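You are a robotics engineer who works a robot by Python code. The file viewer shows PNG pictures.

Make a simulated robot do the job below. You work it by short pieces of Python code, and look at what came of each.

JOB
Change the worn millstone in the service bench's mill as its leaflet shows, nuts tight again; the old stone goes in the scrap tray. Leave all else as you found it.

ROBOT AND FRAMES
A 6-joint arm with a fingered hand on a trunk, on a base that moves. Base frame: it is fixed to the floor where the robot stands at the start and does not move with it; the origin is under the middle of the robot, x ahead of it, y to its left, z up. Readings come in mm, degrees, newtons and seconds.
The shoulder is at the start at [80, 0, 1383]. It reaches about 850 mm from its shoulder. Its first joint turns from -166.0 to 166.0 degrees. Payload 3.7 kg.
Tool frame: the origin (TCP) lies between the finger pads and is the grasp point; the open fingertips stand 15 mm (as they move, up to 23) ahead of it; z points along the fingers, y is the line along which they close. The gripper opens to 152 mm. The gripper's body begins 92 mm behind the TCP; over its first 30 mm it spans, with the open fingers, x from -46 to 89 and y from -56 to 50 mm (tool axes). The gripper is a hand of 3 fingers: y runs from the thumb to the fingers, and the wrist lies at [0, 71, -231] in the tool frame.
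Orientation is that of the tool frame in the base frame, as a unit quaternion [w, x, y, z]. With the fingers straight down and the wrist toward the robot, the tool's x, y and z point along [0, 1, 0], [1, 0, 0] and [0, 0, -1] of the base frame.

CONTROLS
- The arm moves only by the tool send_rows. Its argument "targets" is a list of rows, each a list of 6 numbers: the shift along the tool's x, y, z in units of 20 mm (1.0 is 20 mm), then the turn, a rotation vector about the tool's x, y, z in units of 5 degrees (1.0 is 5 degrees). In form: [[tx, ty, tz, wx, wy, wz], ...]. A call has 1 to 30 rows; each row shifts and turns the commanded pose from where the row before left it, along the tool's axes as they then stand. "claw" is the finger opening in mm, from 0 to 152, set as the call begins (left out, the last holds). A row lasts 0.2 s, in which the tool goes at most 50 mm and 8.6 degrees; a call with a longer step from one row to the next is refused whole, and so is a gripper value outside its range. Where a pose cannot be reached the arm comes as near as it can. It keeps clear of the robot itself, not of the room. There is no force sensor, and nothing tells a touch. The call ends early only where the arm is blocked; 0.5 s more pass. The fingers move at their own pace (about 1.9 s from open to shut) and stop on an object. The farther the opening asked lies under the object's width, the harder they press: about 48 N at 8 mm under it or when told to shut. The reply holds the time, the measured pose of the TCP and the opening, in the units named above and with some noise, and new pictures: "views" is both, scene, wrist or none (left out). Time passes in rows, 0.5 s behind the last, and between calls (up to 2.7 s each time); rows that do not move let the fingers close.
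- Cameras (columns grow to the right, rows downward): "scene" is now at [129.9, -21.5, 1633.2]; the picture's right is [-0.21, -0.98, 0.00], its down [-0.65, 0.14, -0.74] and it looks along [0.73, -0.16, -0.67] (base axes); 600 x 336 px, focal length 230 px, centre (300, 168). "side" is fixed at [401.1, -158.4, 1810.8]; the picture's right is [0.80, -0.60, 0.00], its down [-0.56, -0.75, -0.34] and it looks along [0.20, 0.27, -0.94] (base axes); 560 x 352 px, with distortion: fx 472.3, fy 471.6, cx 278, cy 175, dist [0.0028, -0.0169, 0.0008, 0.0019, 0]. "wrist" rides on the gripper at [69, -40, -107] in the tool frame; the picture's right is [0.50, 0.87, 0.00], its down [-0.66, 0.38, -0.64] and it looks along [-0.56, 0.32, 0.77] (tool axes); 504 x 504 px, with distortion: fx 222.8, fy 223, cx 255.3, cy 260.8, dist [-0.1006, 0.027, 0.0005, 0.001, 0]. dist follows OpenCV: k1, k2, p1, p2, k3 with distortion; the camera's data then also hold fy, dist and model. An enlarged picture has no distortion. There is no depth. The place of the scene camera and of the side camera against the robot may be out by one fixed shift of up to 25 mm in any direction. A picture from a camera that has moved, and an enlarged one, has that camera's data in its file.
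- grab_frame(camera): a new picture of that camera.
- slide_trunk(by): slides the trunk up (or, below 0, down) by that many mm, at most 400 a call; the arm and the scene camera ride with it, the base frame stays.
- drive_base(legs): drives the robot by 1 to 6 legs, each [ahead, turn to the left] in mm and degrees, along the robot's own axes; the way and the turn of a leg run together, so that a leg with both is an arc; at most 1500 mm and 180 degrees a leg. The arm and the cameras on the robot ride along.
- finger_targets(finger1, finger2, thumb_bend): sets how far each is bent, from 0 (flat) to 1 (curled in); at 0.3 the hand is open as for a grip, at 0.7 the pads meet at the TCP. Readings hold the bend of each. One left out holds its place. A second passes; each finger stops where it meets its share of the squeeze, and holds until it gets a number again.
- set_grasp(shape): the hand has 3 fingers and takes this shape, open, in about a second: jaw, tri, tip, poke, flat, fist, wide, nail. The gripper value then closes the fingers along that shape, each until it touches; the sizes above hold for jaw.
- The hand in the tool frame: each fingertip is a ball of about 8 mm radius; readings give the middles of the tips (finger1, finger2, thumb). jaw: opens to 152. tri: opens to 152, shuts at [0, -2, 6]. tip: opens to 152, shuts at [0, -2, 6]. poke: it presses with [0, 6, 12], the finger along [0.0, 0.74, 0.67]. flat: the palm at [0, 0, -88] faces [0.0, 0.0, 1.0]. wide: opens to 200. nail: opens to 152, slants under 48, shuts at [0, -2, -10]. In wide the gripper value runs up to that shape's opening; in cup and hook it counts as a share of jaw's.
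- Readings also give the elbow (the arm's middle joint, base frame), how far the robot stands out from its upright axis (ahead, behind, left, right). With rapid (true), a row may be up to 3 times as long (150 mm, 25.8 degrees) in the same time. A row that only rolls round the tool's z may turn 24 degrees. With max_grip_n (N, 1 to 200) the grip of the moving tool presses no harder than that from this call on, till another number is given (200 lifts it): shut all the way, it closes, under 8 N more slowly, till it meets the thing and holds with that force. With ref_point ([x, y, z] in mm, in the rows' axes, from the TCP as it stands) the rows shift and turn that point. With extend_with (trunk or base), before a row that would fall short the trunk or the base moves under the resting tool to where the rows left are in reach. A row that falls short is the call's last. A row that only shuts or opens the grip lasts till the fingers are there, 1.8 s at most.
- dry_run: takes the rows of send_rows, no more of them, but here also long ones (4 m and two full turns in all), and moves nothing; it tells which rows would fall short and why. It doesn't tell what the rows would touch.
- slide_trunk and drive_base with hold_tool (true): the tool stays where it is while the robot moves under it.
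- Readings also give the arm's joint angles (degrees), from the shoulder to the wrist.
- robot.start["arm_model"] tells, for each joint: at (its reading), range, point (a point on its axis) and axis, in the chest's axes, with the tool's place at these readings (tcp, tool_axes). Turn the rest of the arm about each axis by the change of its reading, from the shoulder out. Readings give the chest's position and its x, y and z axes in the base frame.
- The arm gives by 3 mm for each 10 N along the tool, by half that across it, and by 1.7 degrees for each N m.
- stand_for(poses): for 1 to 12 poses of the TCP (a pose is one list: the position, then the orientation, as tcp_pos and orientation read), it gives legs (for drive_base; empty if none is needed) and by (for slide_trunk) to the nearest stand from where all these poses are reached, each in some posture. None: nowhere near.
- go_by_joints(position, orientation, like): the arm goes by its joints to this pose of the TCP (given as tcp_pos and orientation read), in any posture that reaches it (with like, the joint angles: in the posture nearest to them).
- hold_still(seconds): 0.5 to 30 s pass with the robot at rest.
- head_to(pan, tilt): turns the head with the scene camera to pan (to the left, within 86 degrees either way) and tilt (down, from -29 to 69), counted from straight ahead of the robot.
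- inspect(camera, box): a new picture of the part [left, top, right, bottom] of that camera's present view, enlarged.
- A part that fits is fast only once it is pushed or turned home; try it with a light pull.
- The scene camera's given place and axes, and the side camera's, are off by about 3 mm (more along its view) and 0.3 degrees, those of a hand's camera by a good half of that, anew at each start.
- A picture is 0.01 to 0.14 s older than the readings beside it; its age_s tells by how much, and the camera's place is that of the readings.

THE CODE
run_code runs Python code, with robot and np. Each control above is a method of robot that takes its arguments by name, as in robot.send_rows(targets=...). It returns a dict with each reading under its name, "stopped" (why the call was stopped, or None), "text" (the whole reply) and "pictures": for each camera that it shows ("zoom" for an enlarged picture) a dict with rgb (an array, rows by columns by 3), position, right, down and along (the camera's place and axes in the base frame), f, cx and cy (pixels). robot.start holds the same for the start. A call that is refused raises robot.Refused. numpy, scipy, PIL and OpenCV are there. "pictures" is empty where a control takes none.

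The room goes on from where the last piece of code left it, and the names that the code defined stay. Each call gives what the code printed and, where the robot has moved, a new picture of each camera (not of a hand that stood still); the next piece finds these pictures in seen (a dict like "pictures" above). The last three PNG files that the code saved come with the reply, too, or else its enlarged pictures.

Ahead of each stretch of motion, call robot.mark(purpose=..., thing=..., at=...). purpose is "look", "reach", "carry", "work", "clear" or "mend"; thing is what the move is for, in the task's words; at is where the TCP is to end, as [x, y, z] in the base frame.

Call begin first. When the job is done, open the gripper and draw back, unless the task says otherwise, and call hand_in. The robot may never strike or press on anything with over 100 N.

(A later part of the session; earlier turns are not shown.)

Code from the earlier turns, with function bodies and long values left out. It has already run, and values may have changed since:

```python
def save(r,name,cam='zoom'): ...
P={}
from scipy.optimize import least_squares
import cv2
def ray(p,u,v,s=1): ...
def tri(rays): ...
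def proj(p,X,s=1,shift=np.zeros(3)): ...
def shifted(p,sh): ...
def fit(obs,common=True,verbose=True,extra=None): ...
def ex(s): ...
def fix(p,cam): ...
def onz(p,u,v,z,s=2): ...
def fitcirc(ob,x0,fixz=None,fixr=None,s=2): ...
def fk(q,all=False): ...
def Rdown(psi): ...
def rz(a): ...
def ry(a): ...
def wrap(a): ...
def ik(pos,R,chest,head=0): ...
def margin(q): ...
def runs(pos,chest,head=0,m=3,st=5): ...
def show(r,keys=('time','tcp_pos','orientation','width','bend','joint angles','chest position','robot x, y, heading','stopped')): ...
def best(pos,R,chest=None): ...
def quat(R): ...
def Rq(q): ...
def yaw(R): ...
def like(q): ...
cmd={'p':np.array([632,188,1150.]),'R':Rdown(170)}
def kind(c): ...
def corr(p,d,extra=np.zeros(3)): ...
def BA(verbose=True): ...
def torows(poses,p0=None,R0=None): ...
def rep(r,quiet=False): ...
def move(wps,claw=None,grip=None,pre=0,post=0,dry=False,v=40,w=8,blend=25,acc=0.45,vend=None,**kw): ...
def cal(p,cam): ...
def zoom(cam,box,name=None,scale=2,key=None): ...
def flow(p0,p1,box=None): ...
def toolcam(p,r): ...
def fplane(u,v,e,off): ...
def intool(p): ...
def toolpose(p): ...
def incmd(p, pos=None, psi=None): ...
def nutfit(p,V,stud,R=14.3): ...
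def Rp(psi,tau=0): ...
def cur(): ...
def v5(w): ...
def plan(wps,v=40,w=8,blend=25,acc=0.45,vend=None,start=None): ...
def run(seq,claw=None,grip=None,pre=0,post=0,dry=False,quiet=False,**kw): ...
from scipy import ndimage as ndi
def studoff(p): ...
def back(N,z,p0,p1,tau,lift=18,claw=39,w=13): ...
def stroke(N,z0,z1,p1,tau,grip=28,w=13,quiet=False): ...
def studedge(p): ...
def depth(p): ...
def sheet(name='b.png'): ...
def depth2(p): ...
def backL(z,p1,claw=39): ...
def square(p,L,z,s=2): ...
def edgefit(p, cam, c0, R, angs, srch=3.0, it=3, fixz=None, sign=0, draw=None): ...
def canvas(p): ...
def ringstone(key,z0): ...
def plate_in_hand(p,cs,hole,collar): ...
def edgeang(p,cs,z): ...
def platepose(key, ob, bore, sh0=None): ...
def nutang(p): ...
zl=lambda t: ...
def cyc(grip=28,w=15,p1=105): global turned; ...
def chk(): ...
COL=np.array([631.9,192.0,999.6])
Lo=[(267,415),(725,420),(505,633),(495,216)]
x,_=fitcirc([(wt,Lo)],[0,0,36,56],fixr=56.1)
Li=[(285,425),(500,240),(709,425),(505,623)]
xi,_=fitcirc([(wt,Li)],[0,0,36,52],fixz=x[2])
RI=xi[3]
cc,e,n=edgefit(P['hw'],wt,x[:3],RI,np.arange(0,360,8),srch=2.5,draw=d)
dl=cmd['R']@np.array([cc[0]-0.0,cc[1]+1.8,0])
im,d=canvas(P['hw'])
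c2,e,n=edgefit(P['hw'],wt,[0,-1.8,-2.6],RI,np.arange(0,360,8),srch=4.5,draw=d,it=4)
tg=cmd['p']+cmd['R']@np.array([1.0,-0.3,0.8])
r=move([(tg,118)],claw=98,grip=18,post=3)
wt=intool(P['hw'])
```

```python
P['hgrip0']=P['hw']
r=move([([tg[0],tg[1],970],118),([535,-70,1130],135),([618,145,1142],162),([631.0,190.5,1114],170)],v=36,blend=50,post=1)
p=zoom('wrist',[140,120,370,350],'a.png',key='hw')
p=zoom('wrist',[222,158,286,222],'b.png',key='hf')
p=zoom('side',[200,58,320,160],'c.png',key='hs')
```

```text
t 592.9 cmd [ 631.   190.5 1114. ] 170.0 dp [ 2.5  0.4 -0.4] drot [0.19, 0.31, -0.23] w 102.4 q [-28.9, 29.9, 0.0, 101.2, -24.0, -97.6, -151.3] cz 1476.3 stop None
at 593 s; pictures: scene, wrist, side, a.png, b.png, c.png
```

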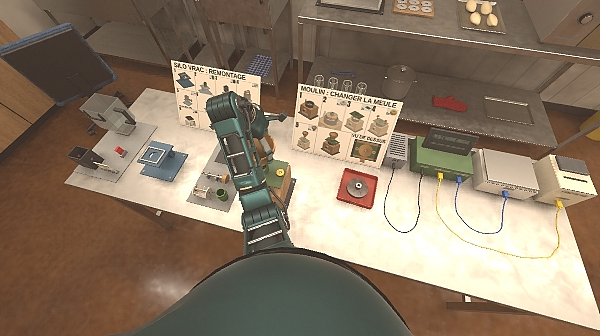

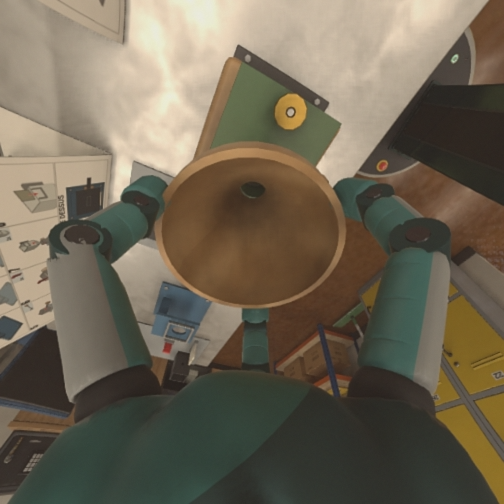

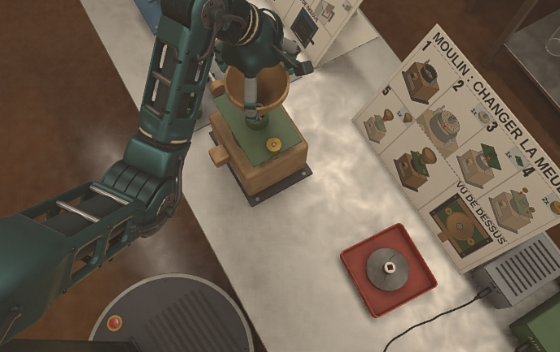

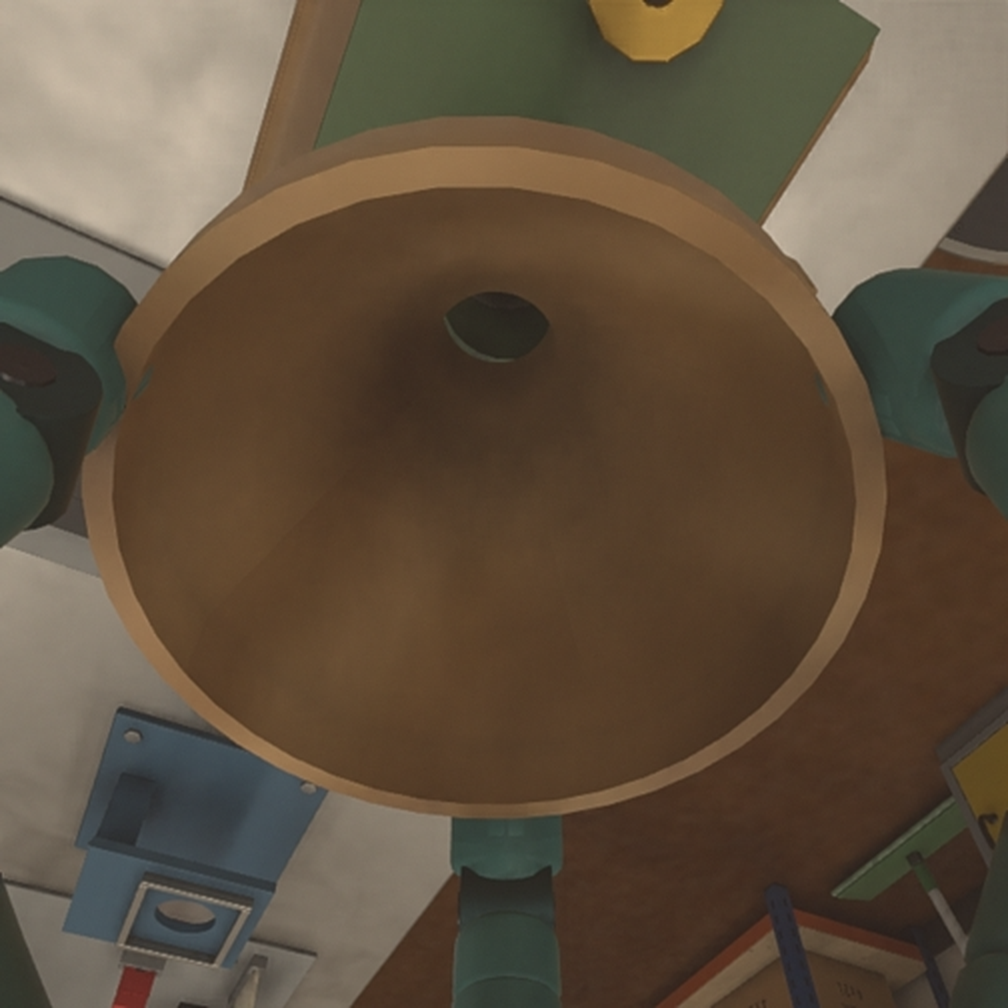

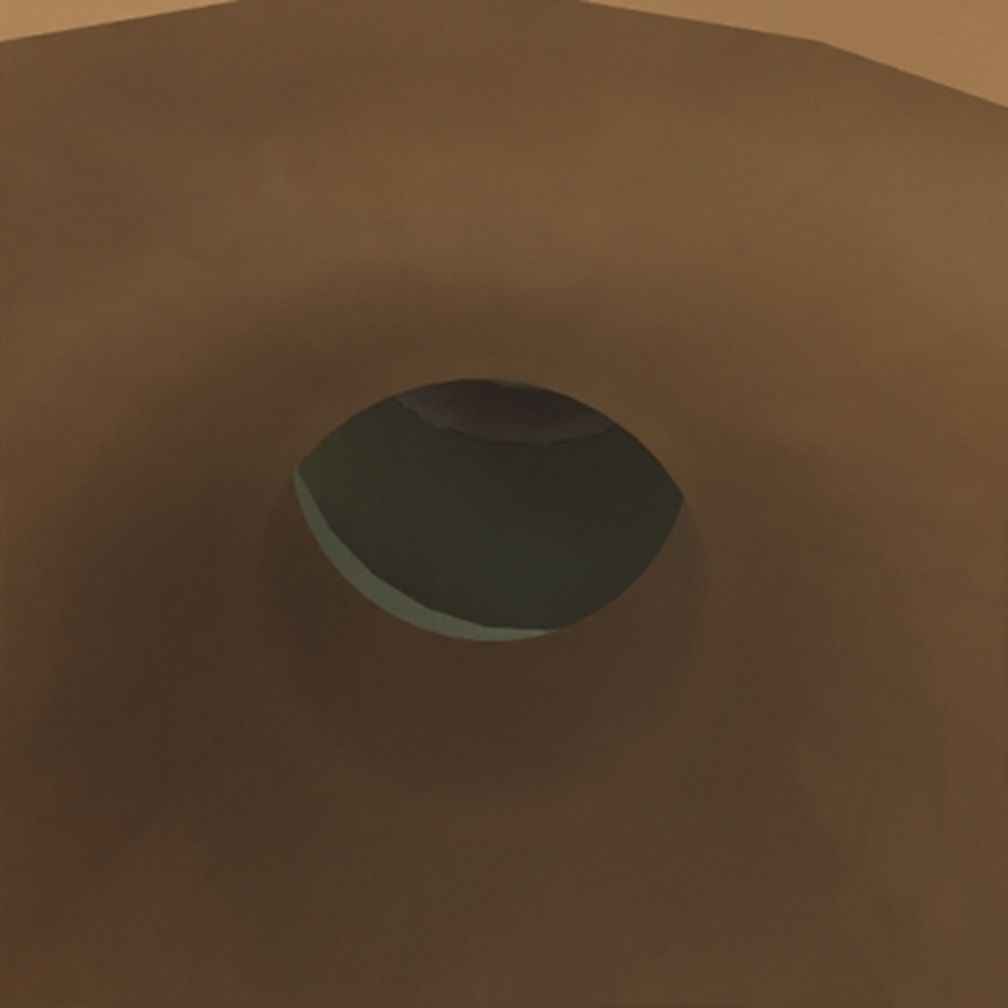

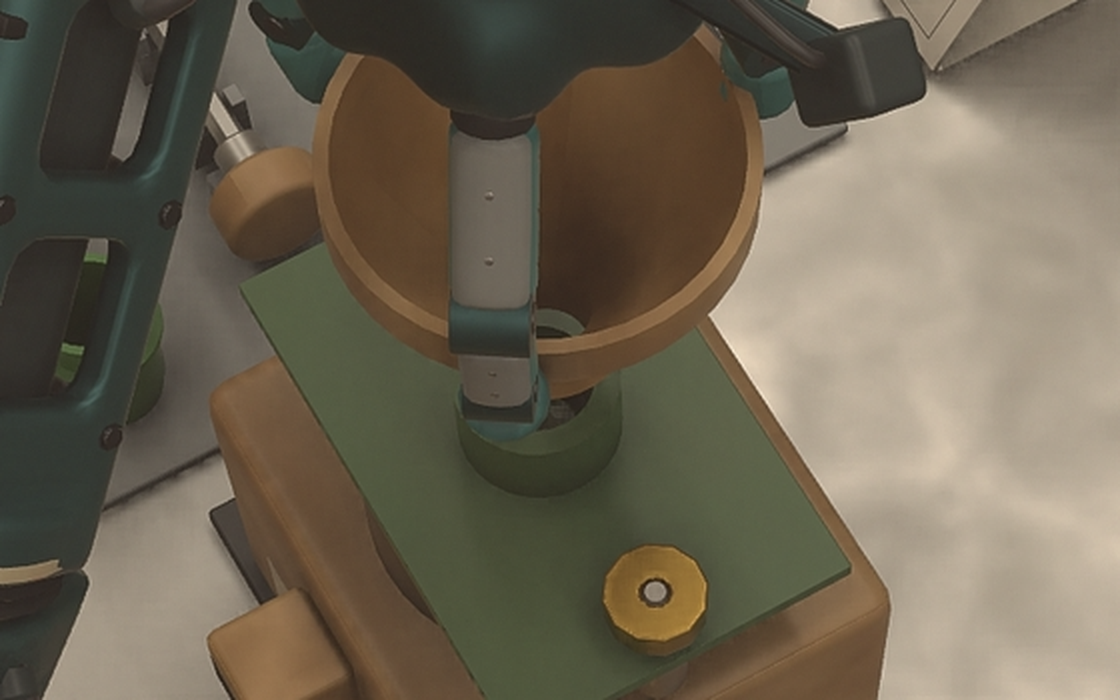

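```python
wt=intool(P['hf']); wr=intool(P['hw'])
cr,e,n=edgefit(P['hw'],wr,[0.4,-3.6,-3.2],RI,np.arange(0,360,6),srch=4.5,it=4); print('rim',cr,e,n)
def rimtilt(pp,wr,c0):
    img=cv2.GaussianBlur(pp['rgb'].astype(np.float32),(0,0),0.8); L=[]
    for a in np.radians(np.arange(0,360,5)):
        e_=np.array([np.cos(a),np.sin(a),0]); u0=proj(wr,c0+RI*e_); t=proj(wr,c0+RI*np.array([np.cos(a+.01),np.sin(a+.01),0]))-u0; nn=np.array([t[1],-t[0]]); nn/=np.linalg.norm(nn)
        ts=np.arange(-3,3.01,.25); xy=u0+ts[:,None]*nn
        v=np.stack([ndi.map_coordinates(img[...,k],[xy[:,1],xy[:,0]],order=1) for k in range(3)],1); g=np.linalg.norm(np.gradient(v,axis=0),axis=1); k=np.argmax(g)
        if 0<k<len(ts)-1: L.append(xy[k])
    def res(x):
        nrm=np.array([x[3],x[4],1.0]); out=[]
        for u,v in L:
            o,d=ray(wr,u,v,1); X=o+d*((x[:3]-o)@nrm)/(d@nrm); out.append(np.linalg.norm(X-x[:3])-RI)
        return out
    so=least_squares(res,[*c0,0,0],loss='soft_l1',f_scale=.1); return so.x
x=rimtilt(P['hw'],wr,cr); print('rim+tilt',x[:3],np.degrees(x[3:]),'foot by tilt',x[:3]+99*np.array([x[3],x[4],1]))
foot=[(297,500),(322,555),(375,605),(430,633),(490,641),(560,631),(625,594),(668,540)]
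zf=cr[2]+99
f,e=fitcirc([(wt,foot)],[0,0,zf,12.5],fixz=zf,fixr=12.5); print('foot',f,e, fitcirc([(wt,foot)],[0,0,zf,12.5],fixz=zf))
colp=[(300,474),(332,530),(380,577),(430,607),(488,627),(540,630)]
zc=1113.8-999.6
g,e=fitcirc([(wt,colp)],[0,0,zc,16.5],fixz=zc,fixr=16.5); print('collar',g,e)
Rm=Rq(r['orientation']); print('collar by readings (tool)',Rm.T@(COL-np.array(r['tcp_pos'])))
print('foot base',np.array(r['tcp_pos'])+Rm@f[:3],'collar base',np.array(r['tcp_pos'])+Rm@g[:3])
p=zoom('side',[240,100,285,130],'a.png',key='hs2')
pw=zoom('wrist',[255,78,325,148],'b.png',key='hn')
```

```text
rim [ 0.19 -3.87 -3.11] 0.2 60
rim+tilt [ 0.04 -4.19 -2.84] [-0.1   0.85] foot by tilt [-0.14 -2.71 96.16]
foot [ 0.76 -2.93 95.89 12.5 ] 0.045727765605064405 (array([ 0.77, -2.93, 95.89, 12.51]), np.float64(0.04561169244678812))
collar [ -0.84   1.02 114.2   16.5 ] 0.05162223663327906
collar by readings (tool) [ -0.53   1.1  114.01]
foot base [ 635.73  189.95 1017.7 ] collar base [632.03 192.29 999.41]
at 593 s; pictures: a.png, b.png
```

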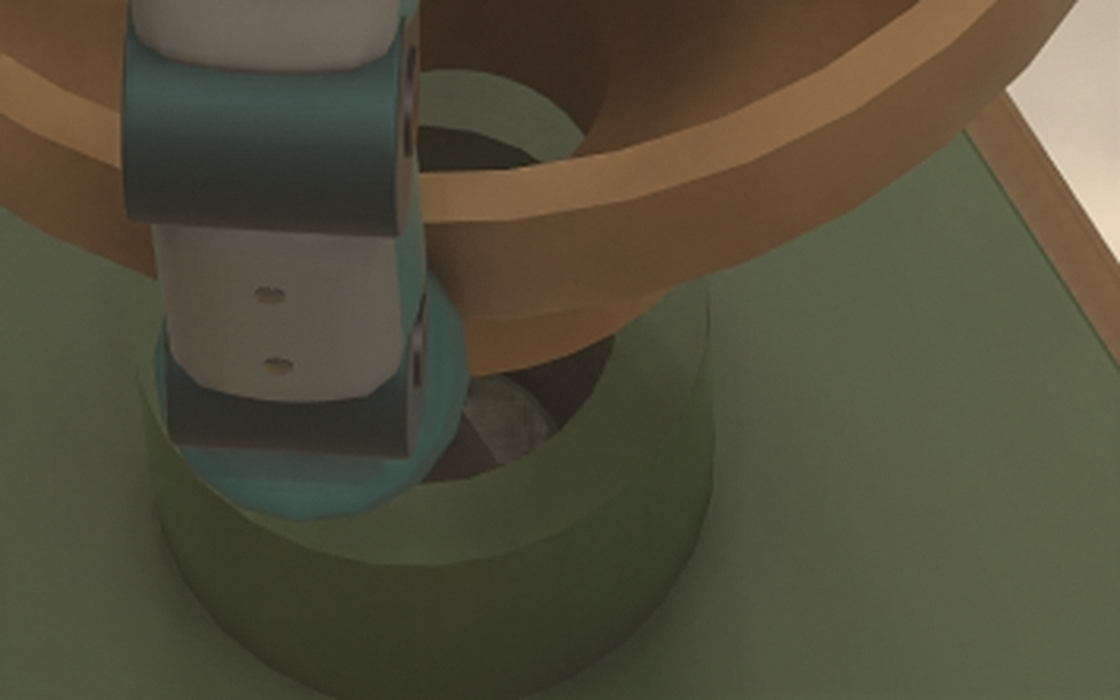

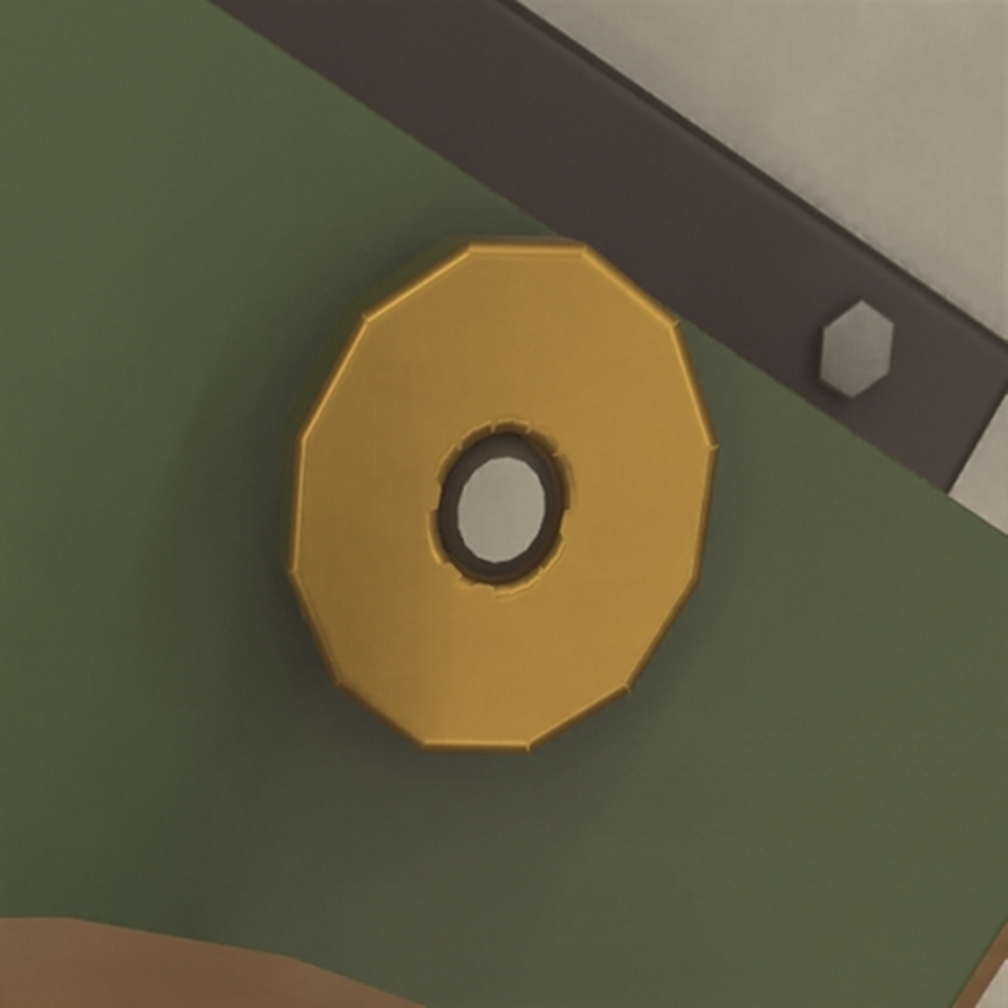

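```python
dl=cmd['R']@np.array([g[0]-f[0],g[1]-f[1],0]); tg=cmd['p']+dl*0.85; tg[2]-=15; print(dl,tg)
robot.mark(purpose='carry',thing='hopper',at=[629.8,193.2,1082])
r=move([(tg,170)],v=7,post=1)
p=zoom('wrist',[222,158,286,222],'b.png',key='hf')
pw=zoom('wrist',[255,78,325,148],'a.png',key='hn2')
p=zoom('side',[240,100,285,130],'c.png',key='hs2')
print(r['tcp_pos'])
```

```text
[-3.61  2.26  0.  ] [ 627.93  192.42 1099.  ]
t 594.4 cmd [ 627.93  192.42 1099.  ] 170.0 dp [ 2.17  0.38 -1.4 ] drot [0.19, 0.31, -0.23] w 102.4 q [-29.2, 28.2, 0.0, 100.6, -24.0, -95.6, -150.1] cz 1476.3 stop None
[630.1, 192.8, 1097.6]
at 594 s; pictures: scene, wrist, side, b.png, a.png, c.png
```

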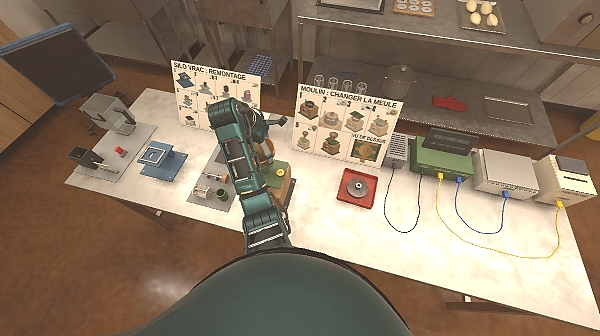

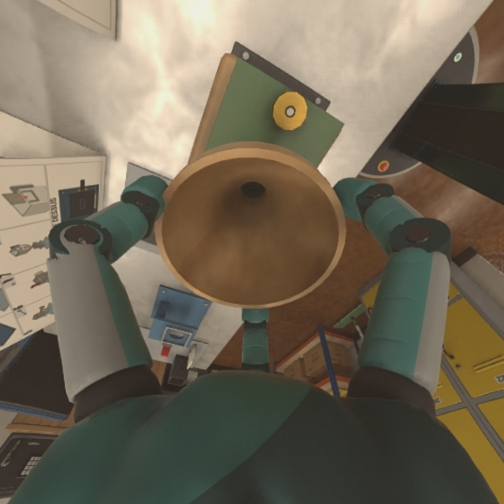

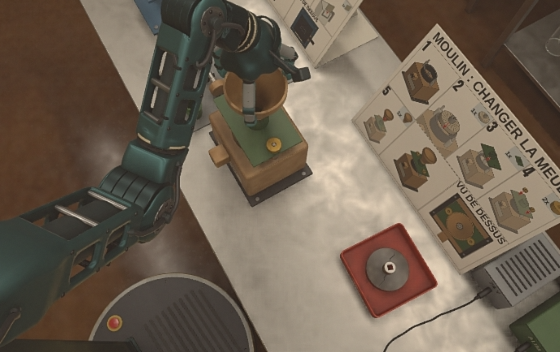

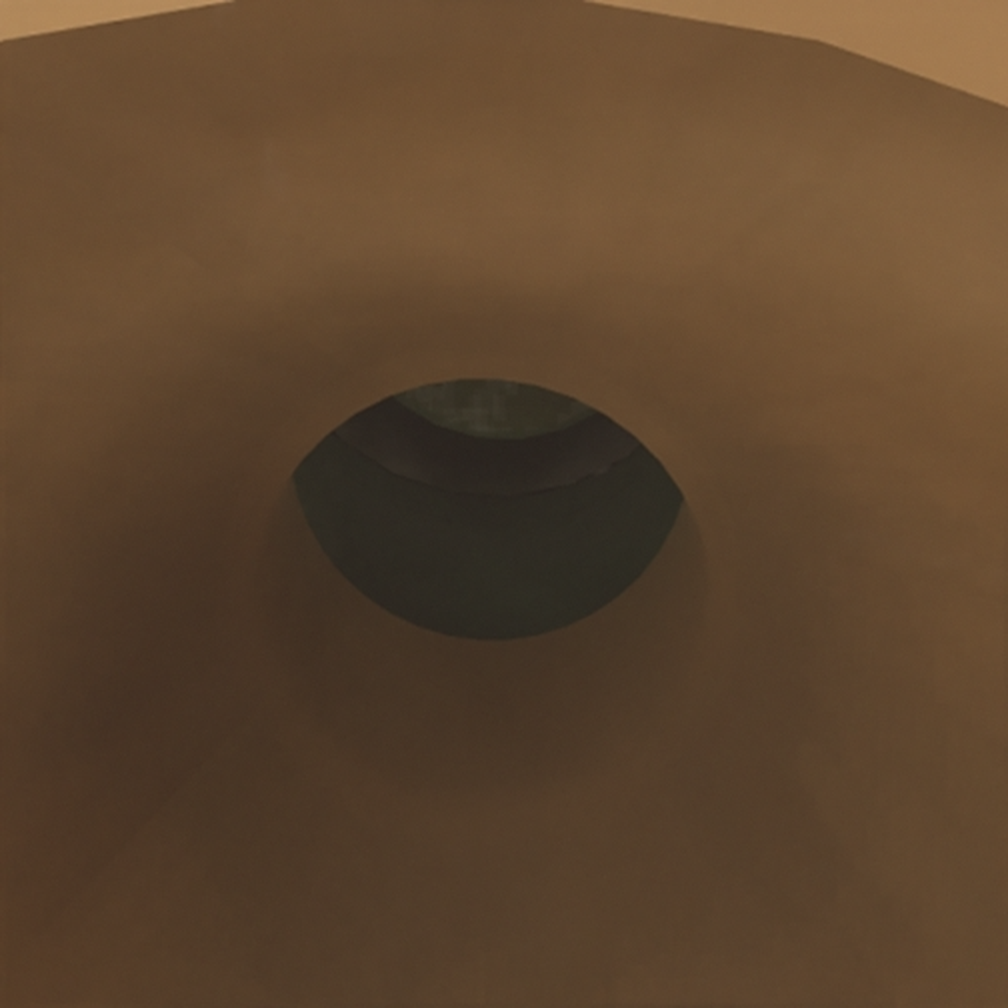

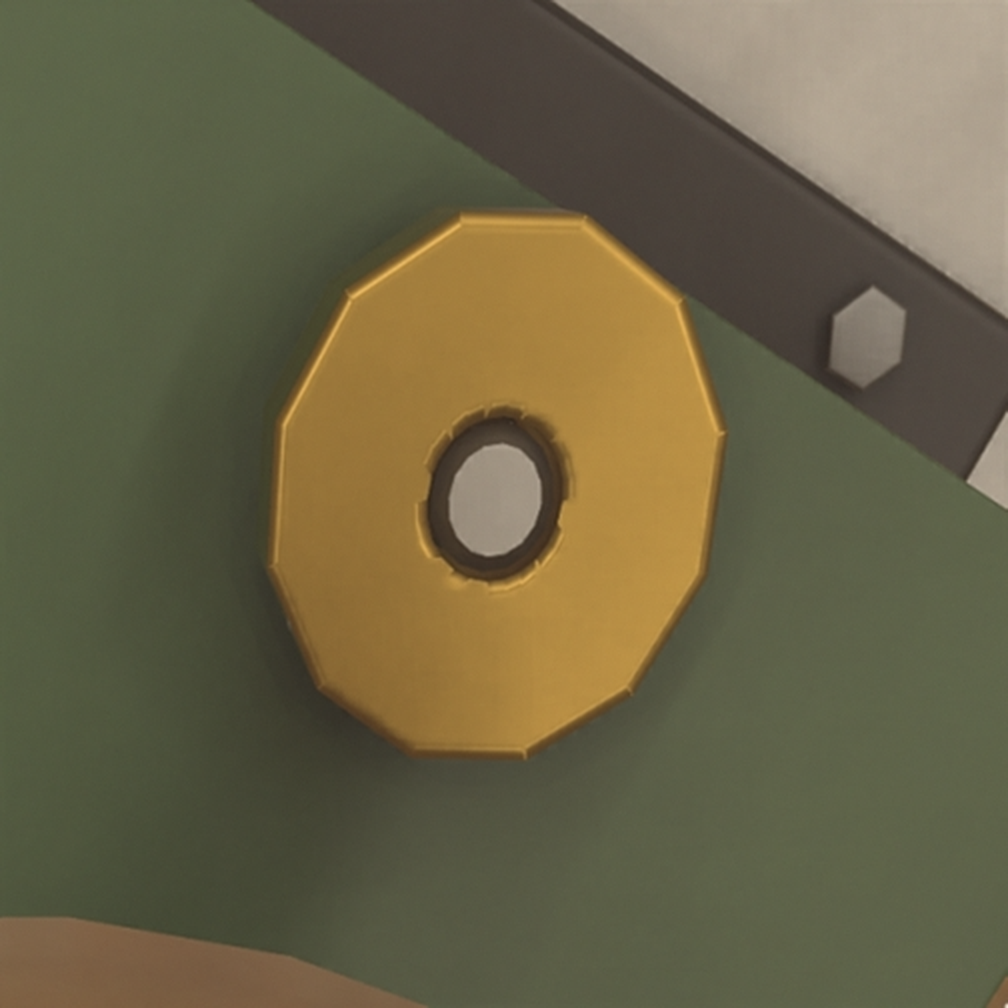

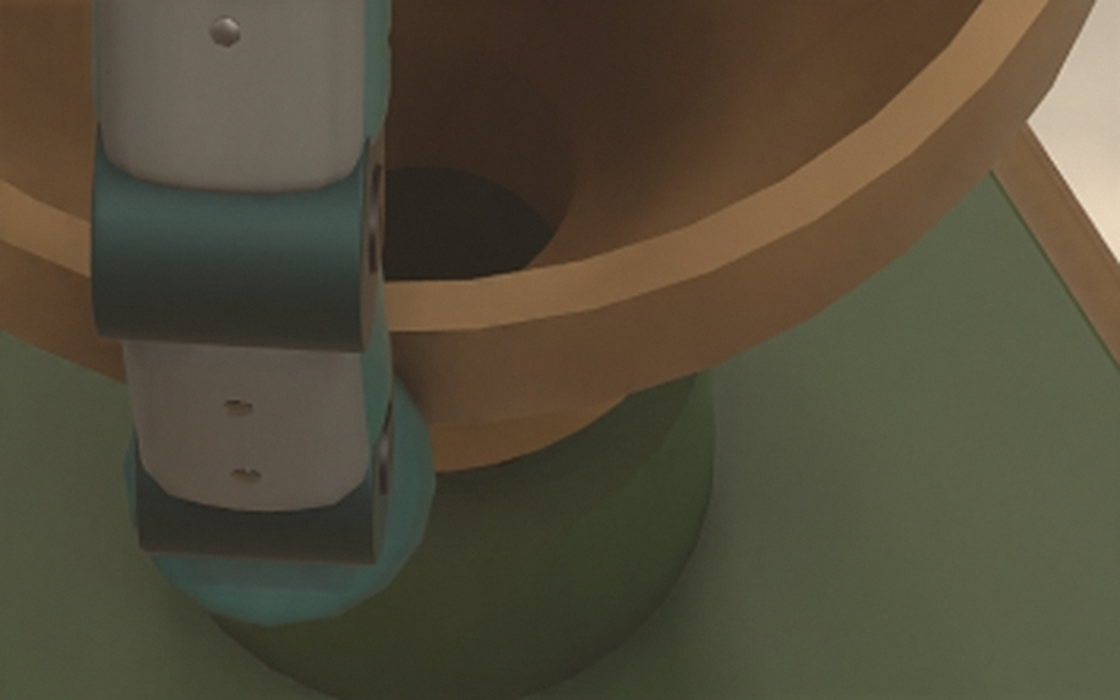

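```python
def nutc(key,pts,z0):
    w_=intool(P[key])
    x,e=fitcirc([(w_,pts)],[70,0,z0,15.0],fixr=15.0); return x,e,w_
V1=[(469,243),(586,245),(679,321),(719,447),(699,580),(631,692),(530,751),(422,747),(335,684),(289,571),(299,440),(365,317)]
V2=[(461,213),(585,215),(684,299),(726,433),(704,575),(633,694),(526,759),(412,755),(318,687),(269,567),(278,425),(348,293)]
n1,e1,w1=nutc('hn',V1,127); n2,e2,w2=nutc('hn2',V2,111); print(n1,e1,n2,e2)
dn=n2[:3]-n1[:3]; print('shift in tool',dn)
g2=g[:3]+dn; print('collar now',g2,'foot',f[:3],'off',g2-f[:3])
# with dz from readings
for dz in (15,15.5,16):
    a=onz(w1,502,510,126.1); b=onz(w2,495,499,126.1-dz); print(dz,g[:3]+b-a-f[:3])
wt=intool(P['hf'])
print('collar bottom',fitcirc([(wt,[(333,430),(385,470),(440,490),(500,494),(580,480),(640,448)])],[0,0,120,16.5],fixr=16.5))
for z in (120,125,130): print(z,fitcirc([(wt,[(333,430),(385,470),(440,490),(500,494),(580,480),(640,448)])],[0,0,z,16.5],fixz=z))
```

```text
[ 68.66  -2.19 127.49  15.  ] 0.06235563666313126 [ 68.97  -5.32 112.88  15.  ] 0.06624017960431247
shift in tool [  0.31  -3.12 -14.61]
collar now [-0.53 -2.1  99.59] foot [ 0.76 -2.93 95.89] off [-1.29  0.83  3.7 ]
15 [-1.21  0.73  3.31]
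15.5 [-1.2   0.65  2.81]
16 [-1.2   0.57  2.31]
collar bottom (array([  2.19,  -3.6 , 125.64,  16.5 ]), np.float64(0.07297842925954452))
120 (array([  3.81,  -4.49, 120.  ,  16.07]), np.float64(0.07114667168116666))
125 (array([  2.35,  -3.68, 125.  ,  16.42]), np.float64(0.07270009435072552))
130 (array([  0.88,  -2.88, 130.  ,  16.77]), np.float64(0.07425351702027327))
at 594 s; pictures: none, as the robot has not moved
```

```python
dl=cmd['R']@np.array([-1.05,0.6,0]); t1=cmd['p']+dl+[0,0,-0.8]; t2=t1+[0,0,-6.0]
seq=[np.r_[t1,170,0],np.r_[t1+[0,0,-0.8],170,0],np.r_[t1+[0,0,-2.2],170,0],np.r_[t1+[0,0,-4.0],170,0],np.r_[t2,170,0]]
r=run(seq,post=1)
def hopchk():
    p=zoom('wrist',[140,120,370,350],key='hw'); wr=intool(P['hw'])
    cr_,e,n=edgefit(P['hw'],wr,[0.2,-3.8,-3.2],RI,np.arange(0,360,6),srch=6,it=4); x=rimtilt(P['hw'],wr,cr_)
    print('rim in tool',cr_,'tilt fit',x[:3],np.degrees(x[3:]),'tcp',r['tcp_pos'])
    zoom('wrist',[222,158,286,222],'b.png',key='hf'); zoom('wrist',[255,78,325,148],'a.png',key='hn3')
hopchk()
```

```text
t 596.1 cmd [ 627.52  193.56 1092.2 ] 170.0 dp [ 2.38 -0.86 -1.  ] drot [0.19, 0.31, -0.23] w 102.4 q [-29.2, 27.6, 0.0, 99.9, -24.0, -94.5, -149.5] cz 1476.3 stop None
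rim in tool [ 0.19 -3.9  -3.09] tilt fit [ 0.03 -4.19 -2.81] [-0.08  0.86] tcp [629.9, 192.7, 1091.2]
at 596 s; pictures: scene, wrist, side, b.png, a.png
```

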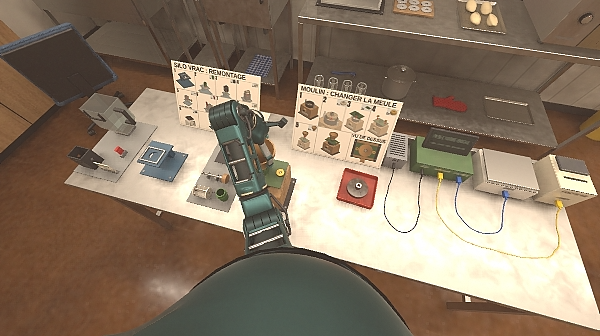

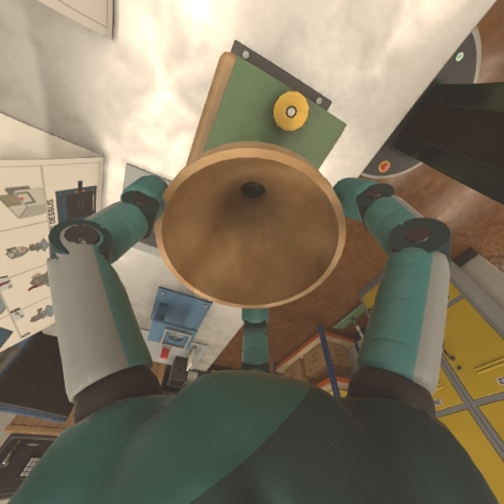

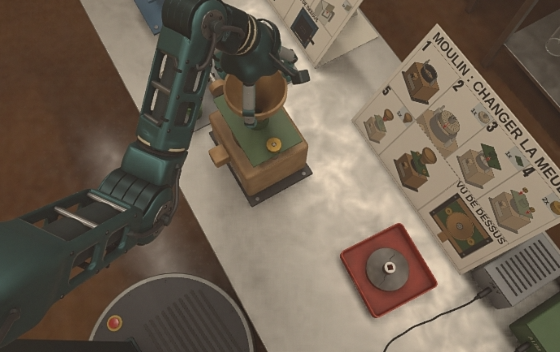

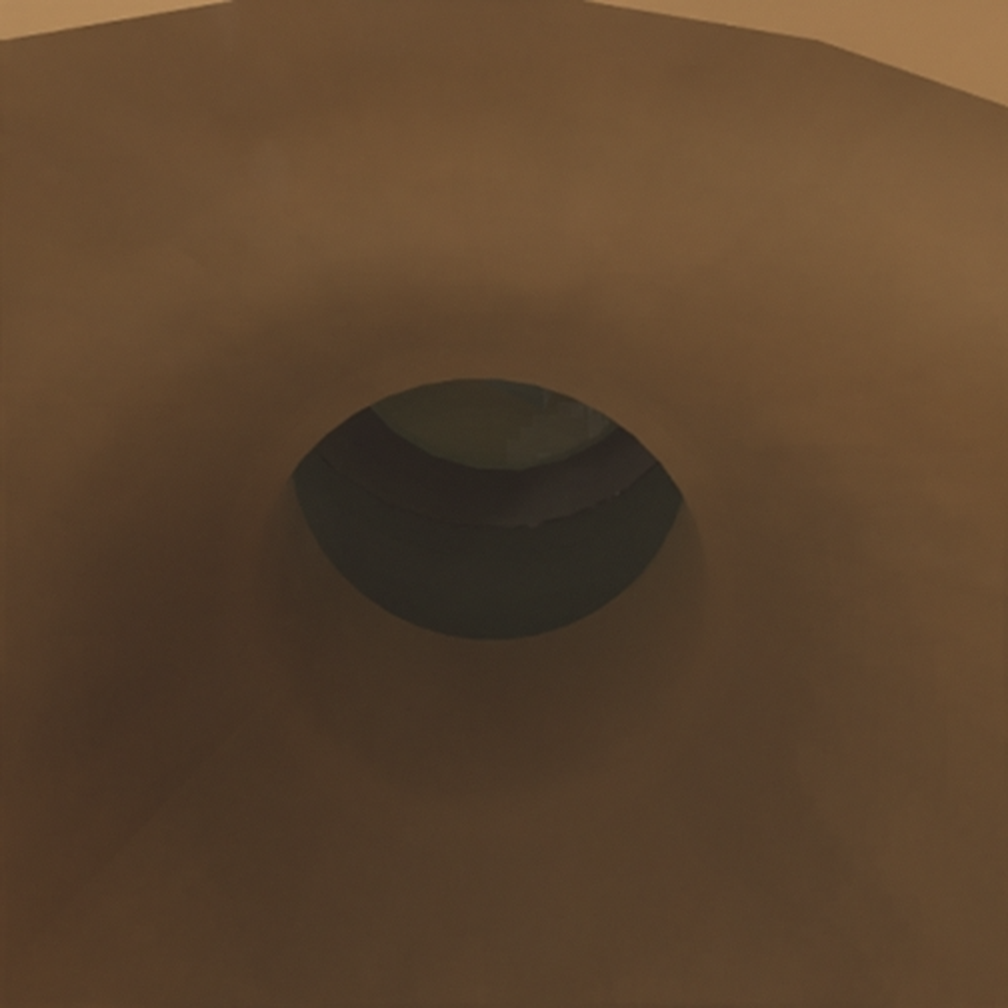

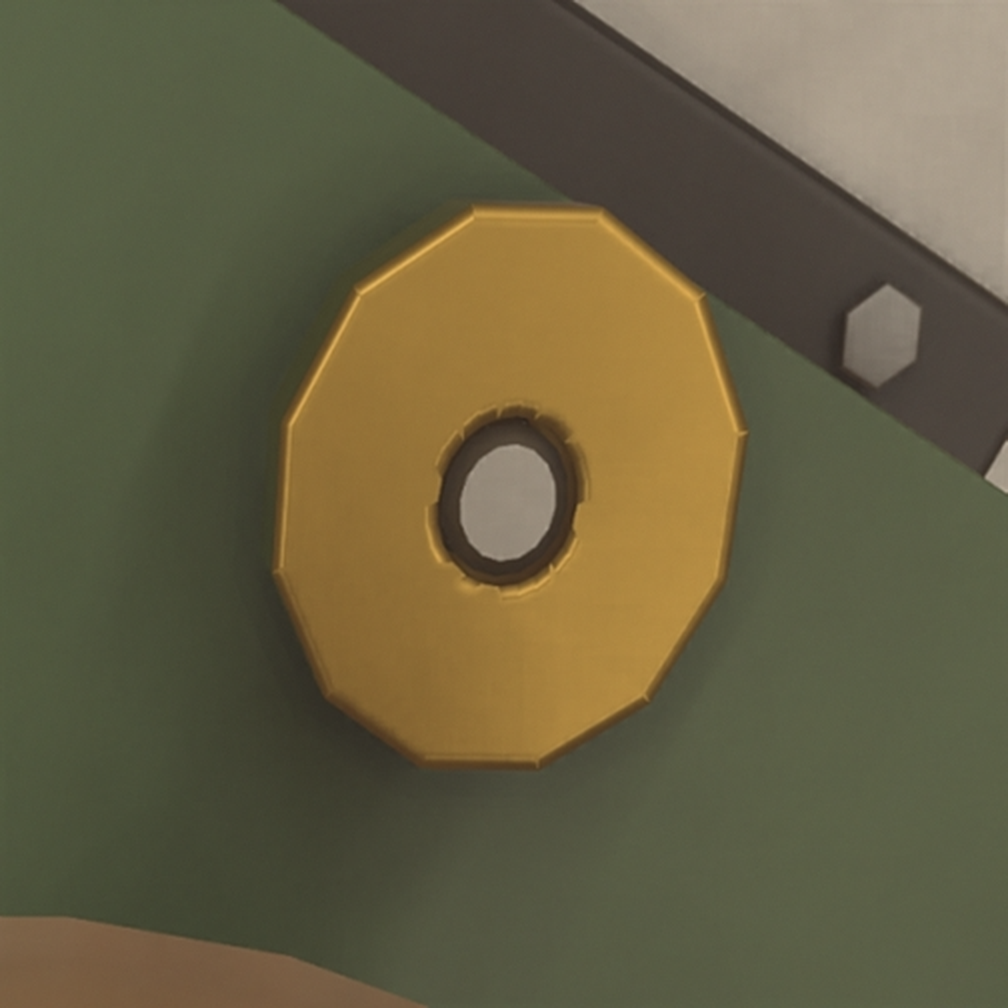

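```python
robot.mark(purpose='work',thing='hopper',at=[629.8,193.0,1081.5])
r=move([(cmd['p']+[0,0,-11.6],170)],v=4,post=1)
hopchk()
p=zoom('side',[200,58,320,210],'c.png',key='hs3')
print([k for k in P])
```

```text
t 597.8 cmd [ 627.52  193.56 1080.6 ] 170.0 dp [1.18 0.04 1.7 ] drot [0.09, 0.07, -0.14] w 102.4 q [-29.4, 26.7, 0.0, 99.0, -24.2, -92.7, -148.7] cz 1476.8 stop None
rim in tool [ 0.15 -3.89 -3.16] tilt fit [ 0.05 -4.05 -2.99] [-0.03  0.47] tcp [628.7, 193.6, 1082.3]
['sc_mill', 'sd_mill', 'sd_stone', 'wr_mill', 'wr_mat', 'sd_hand', 'wr2', 'sc2', 'wr3', 'sd3', 'wr4', 'sd5', 'sc5', 'wr6', 'sd6', 'wr7', 'wr8', 'wr9', 'wr10', 'wr11', 'wr12', 'wr13', 'wr14', 'wr15', 'sd15', 'wr16', 'wr17', 'wr17cmd', 'wr18', 'sd18', 'wr19', 'wr19cmd', 'sd20', 'sc20', 'wr21', 'wr22', 'wr23', 'sd22', 'wr24', 'wr25', 'sd24', 'wr26', 'sd27', 'sc27', 'wr28', 'wr29', 'wr29cmd', 'wr30', 'wr30cmd', 'wr31', 'wr31cmd', 'wr32', 'wr33', 'wr33cmd', 'sd33', 'sd34', 'sc34', 'wr35', 'wr35cmd', 'wr36', 'wr37', 'wr38', 'sd38', 'wr39', 'sd39', 'wr40', 'wr41', 'wr42', 'wr43', 'sd44', 'wr45', 'wr46', 'wr47', 'sd46', 'wr48', 'sd48', 'wr49', 'sd49', 'wr50', 'sd51', 'wr52', 'wr53', 'wr54', 'sd53', 'wr55', 'wr56', 'wr60', 'sd61', 'wr62', 'wr63', 'wr64', 'sd63', 'wr65', 'wr66', 'L0', 'L1', 'L2', 'Lx', 'leaf', 'hopsc', 'colw', 'cs', 'hw', 'plate_done', 'hgrip0', 'hf', 'hs', 'hs2', 'hn', 'hn2', 'hn3', 'hs3']
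at 598 s; pictures: scene, wrist, side, b.png, a.png, c.png
```

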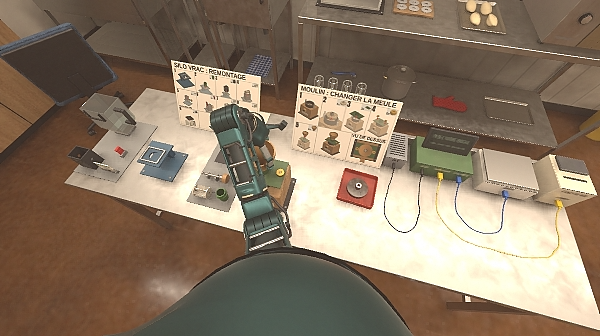

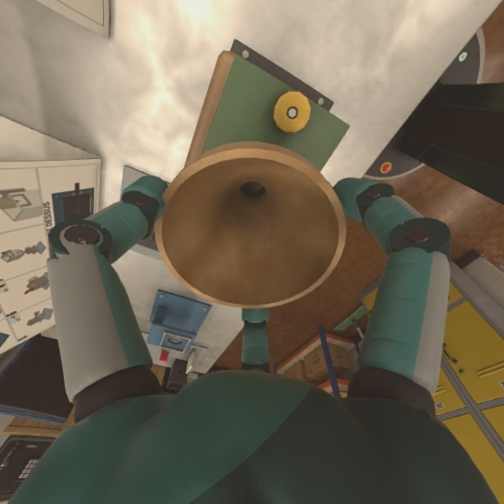

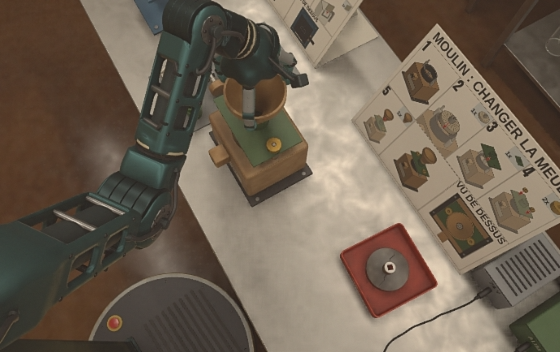

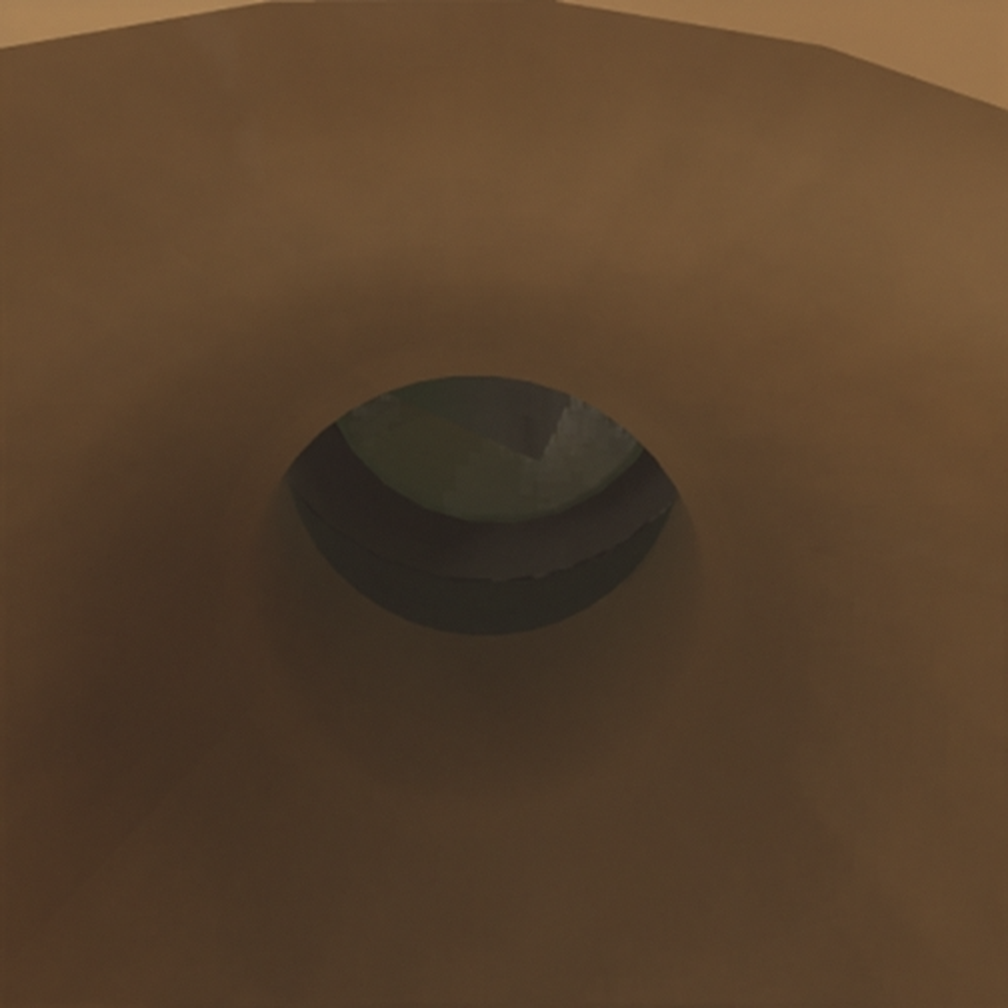

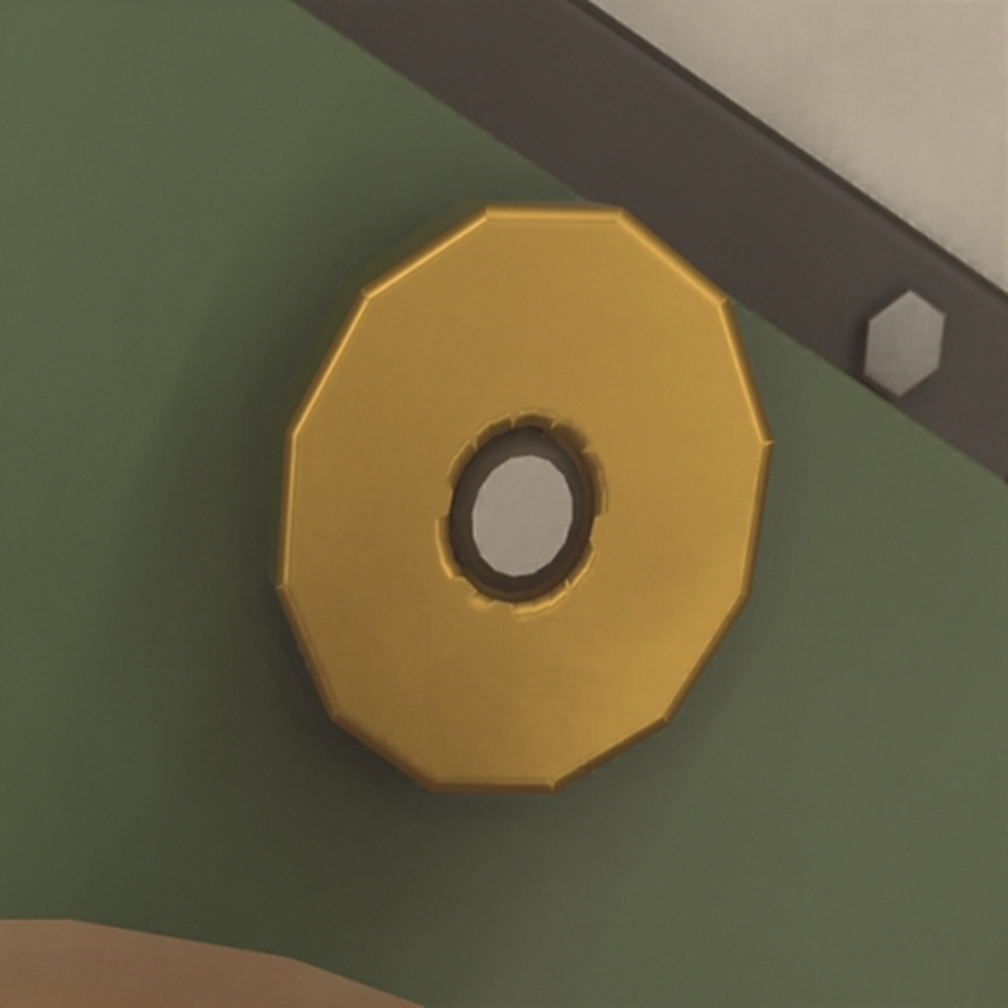

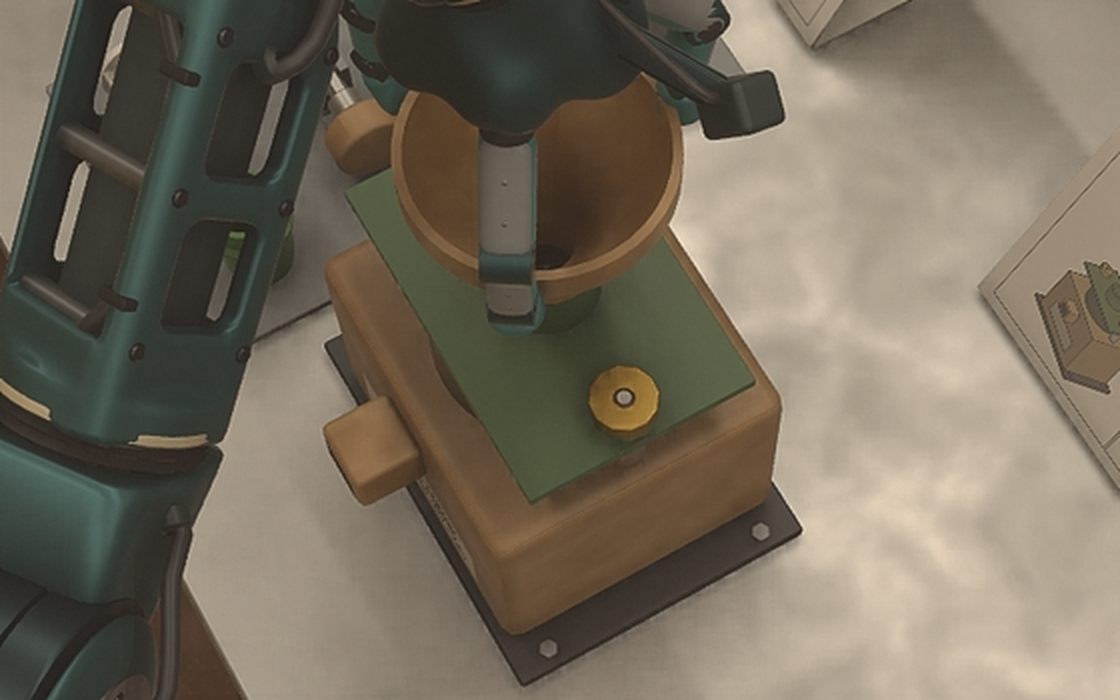

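```python
p0=cal(P['sd_mill'],'side'); p1=cal(P['hs3'],'side')
im0,d0=canvas(P['sd_mill']); im1,d1=canvas(P['hs3'])
an=[a for a in np.arange(0,360,6)]
print('orig',edgefit(P['sd_mill'],p0,[631,191.7,1084.8],RI,an,srch=2.2,fixz=1084.8,draw=d0))
good=[a for a in an if 20<proj(p1,np.array([631.9,192,1084.8])+RI*np.array([np.cos(np.radians(a)),np.sin(np.radians(a)),0]))[1]*2-100 and not 470<proj(p1,np.array([631.9,192,1084.8])+RI*np.array([np.cos(np.radians(a)),np.sin(np.radians(a)),0]))[0]*2<545]
print('now',edgefit(P['hs3'],p1,[631.9,192,1084.8],RI,good,srch=2.2,fixz=1084.8,draw=d1))
im0.save('a.png'); im1.save('b.png')
V3=[(486,207),(622,209),(726,299),(773,442),(749,597),(669,721),(555,793),(433,791),(333,717),(277,586),(288,433),(364,294)]
n3,e3,w3=nutc('hn3',V3,95); print(n3,'rim above nut top',n3[2]+3.1,'expected',1084.8-987)
print(move([([627.5,193.5,1125],170),([560,150,1180],160),([500,100,1190],150)],dry=True))
```

```text
orig (array([ 630.99,  191.81, 1084.8 ]), 0.07, 60)
now (array([ 633.55,  192.5 , 1084.8 ]), 0.13, 30)
[69.27 -6.13 96.11 15.  ] rim above nut top 99.2063743672735 expected 97.79999999999995
7 would fall short: row 4, 5, 6, 7 (row 4: joint 5 at its end (1 is at the shoulder); short by 9.0 mm and 1.0 degrees; no clear posture reaches the last pose from here; it does with the base -200.0 mm ahead and 0.0 to the left; it does with the tool turned by [-15.0, -26.0, 0.0] degrees about the base axes; with extend_with the robot looks for a place from which the rows are in reach)
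fingertips at the last pose, as now bent (base frame): [[452.0, 71.0, 1185.0], [502.0, 157.0, 1185.0], [557.0, 68.0, 1183.0]]
None
at 598 s; pictures: scene, wrist, side, a.png, b.png
```

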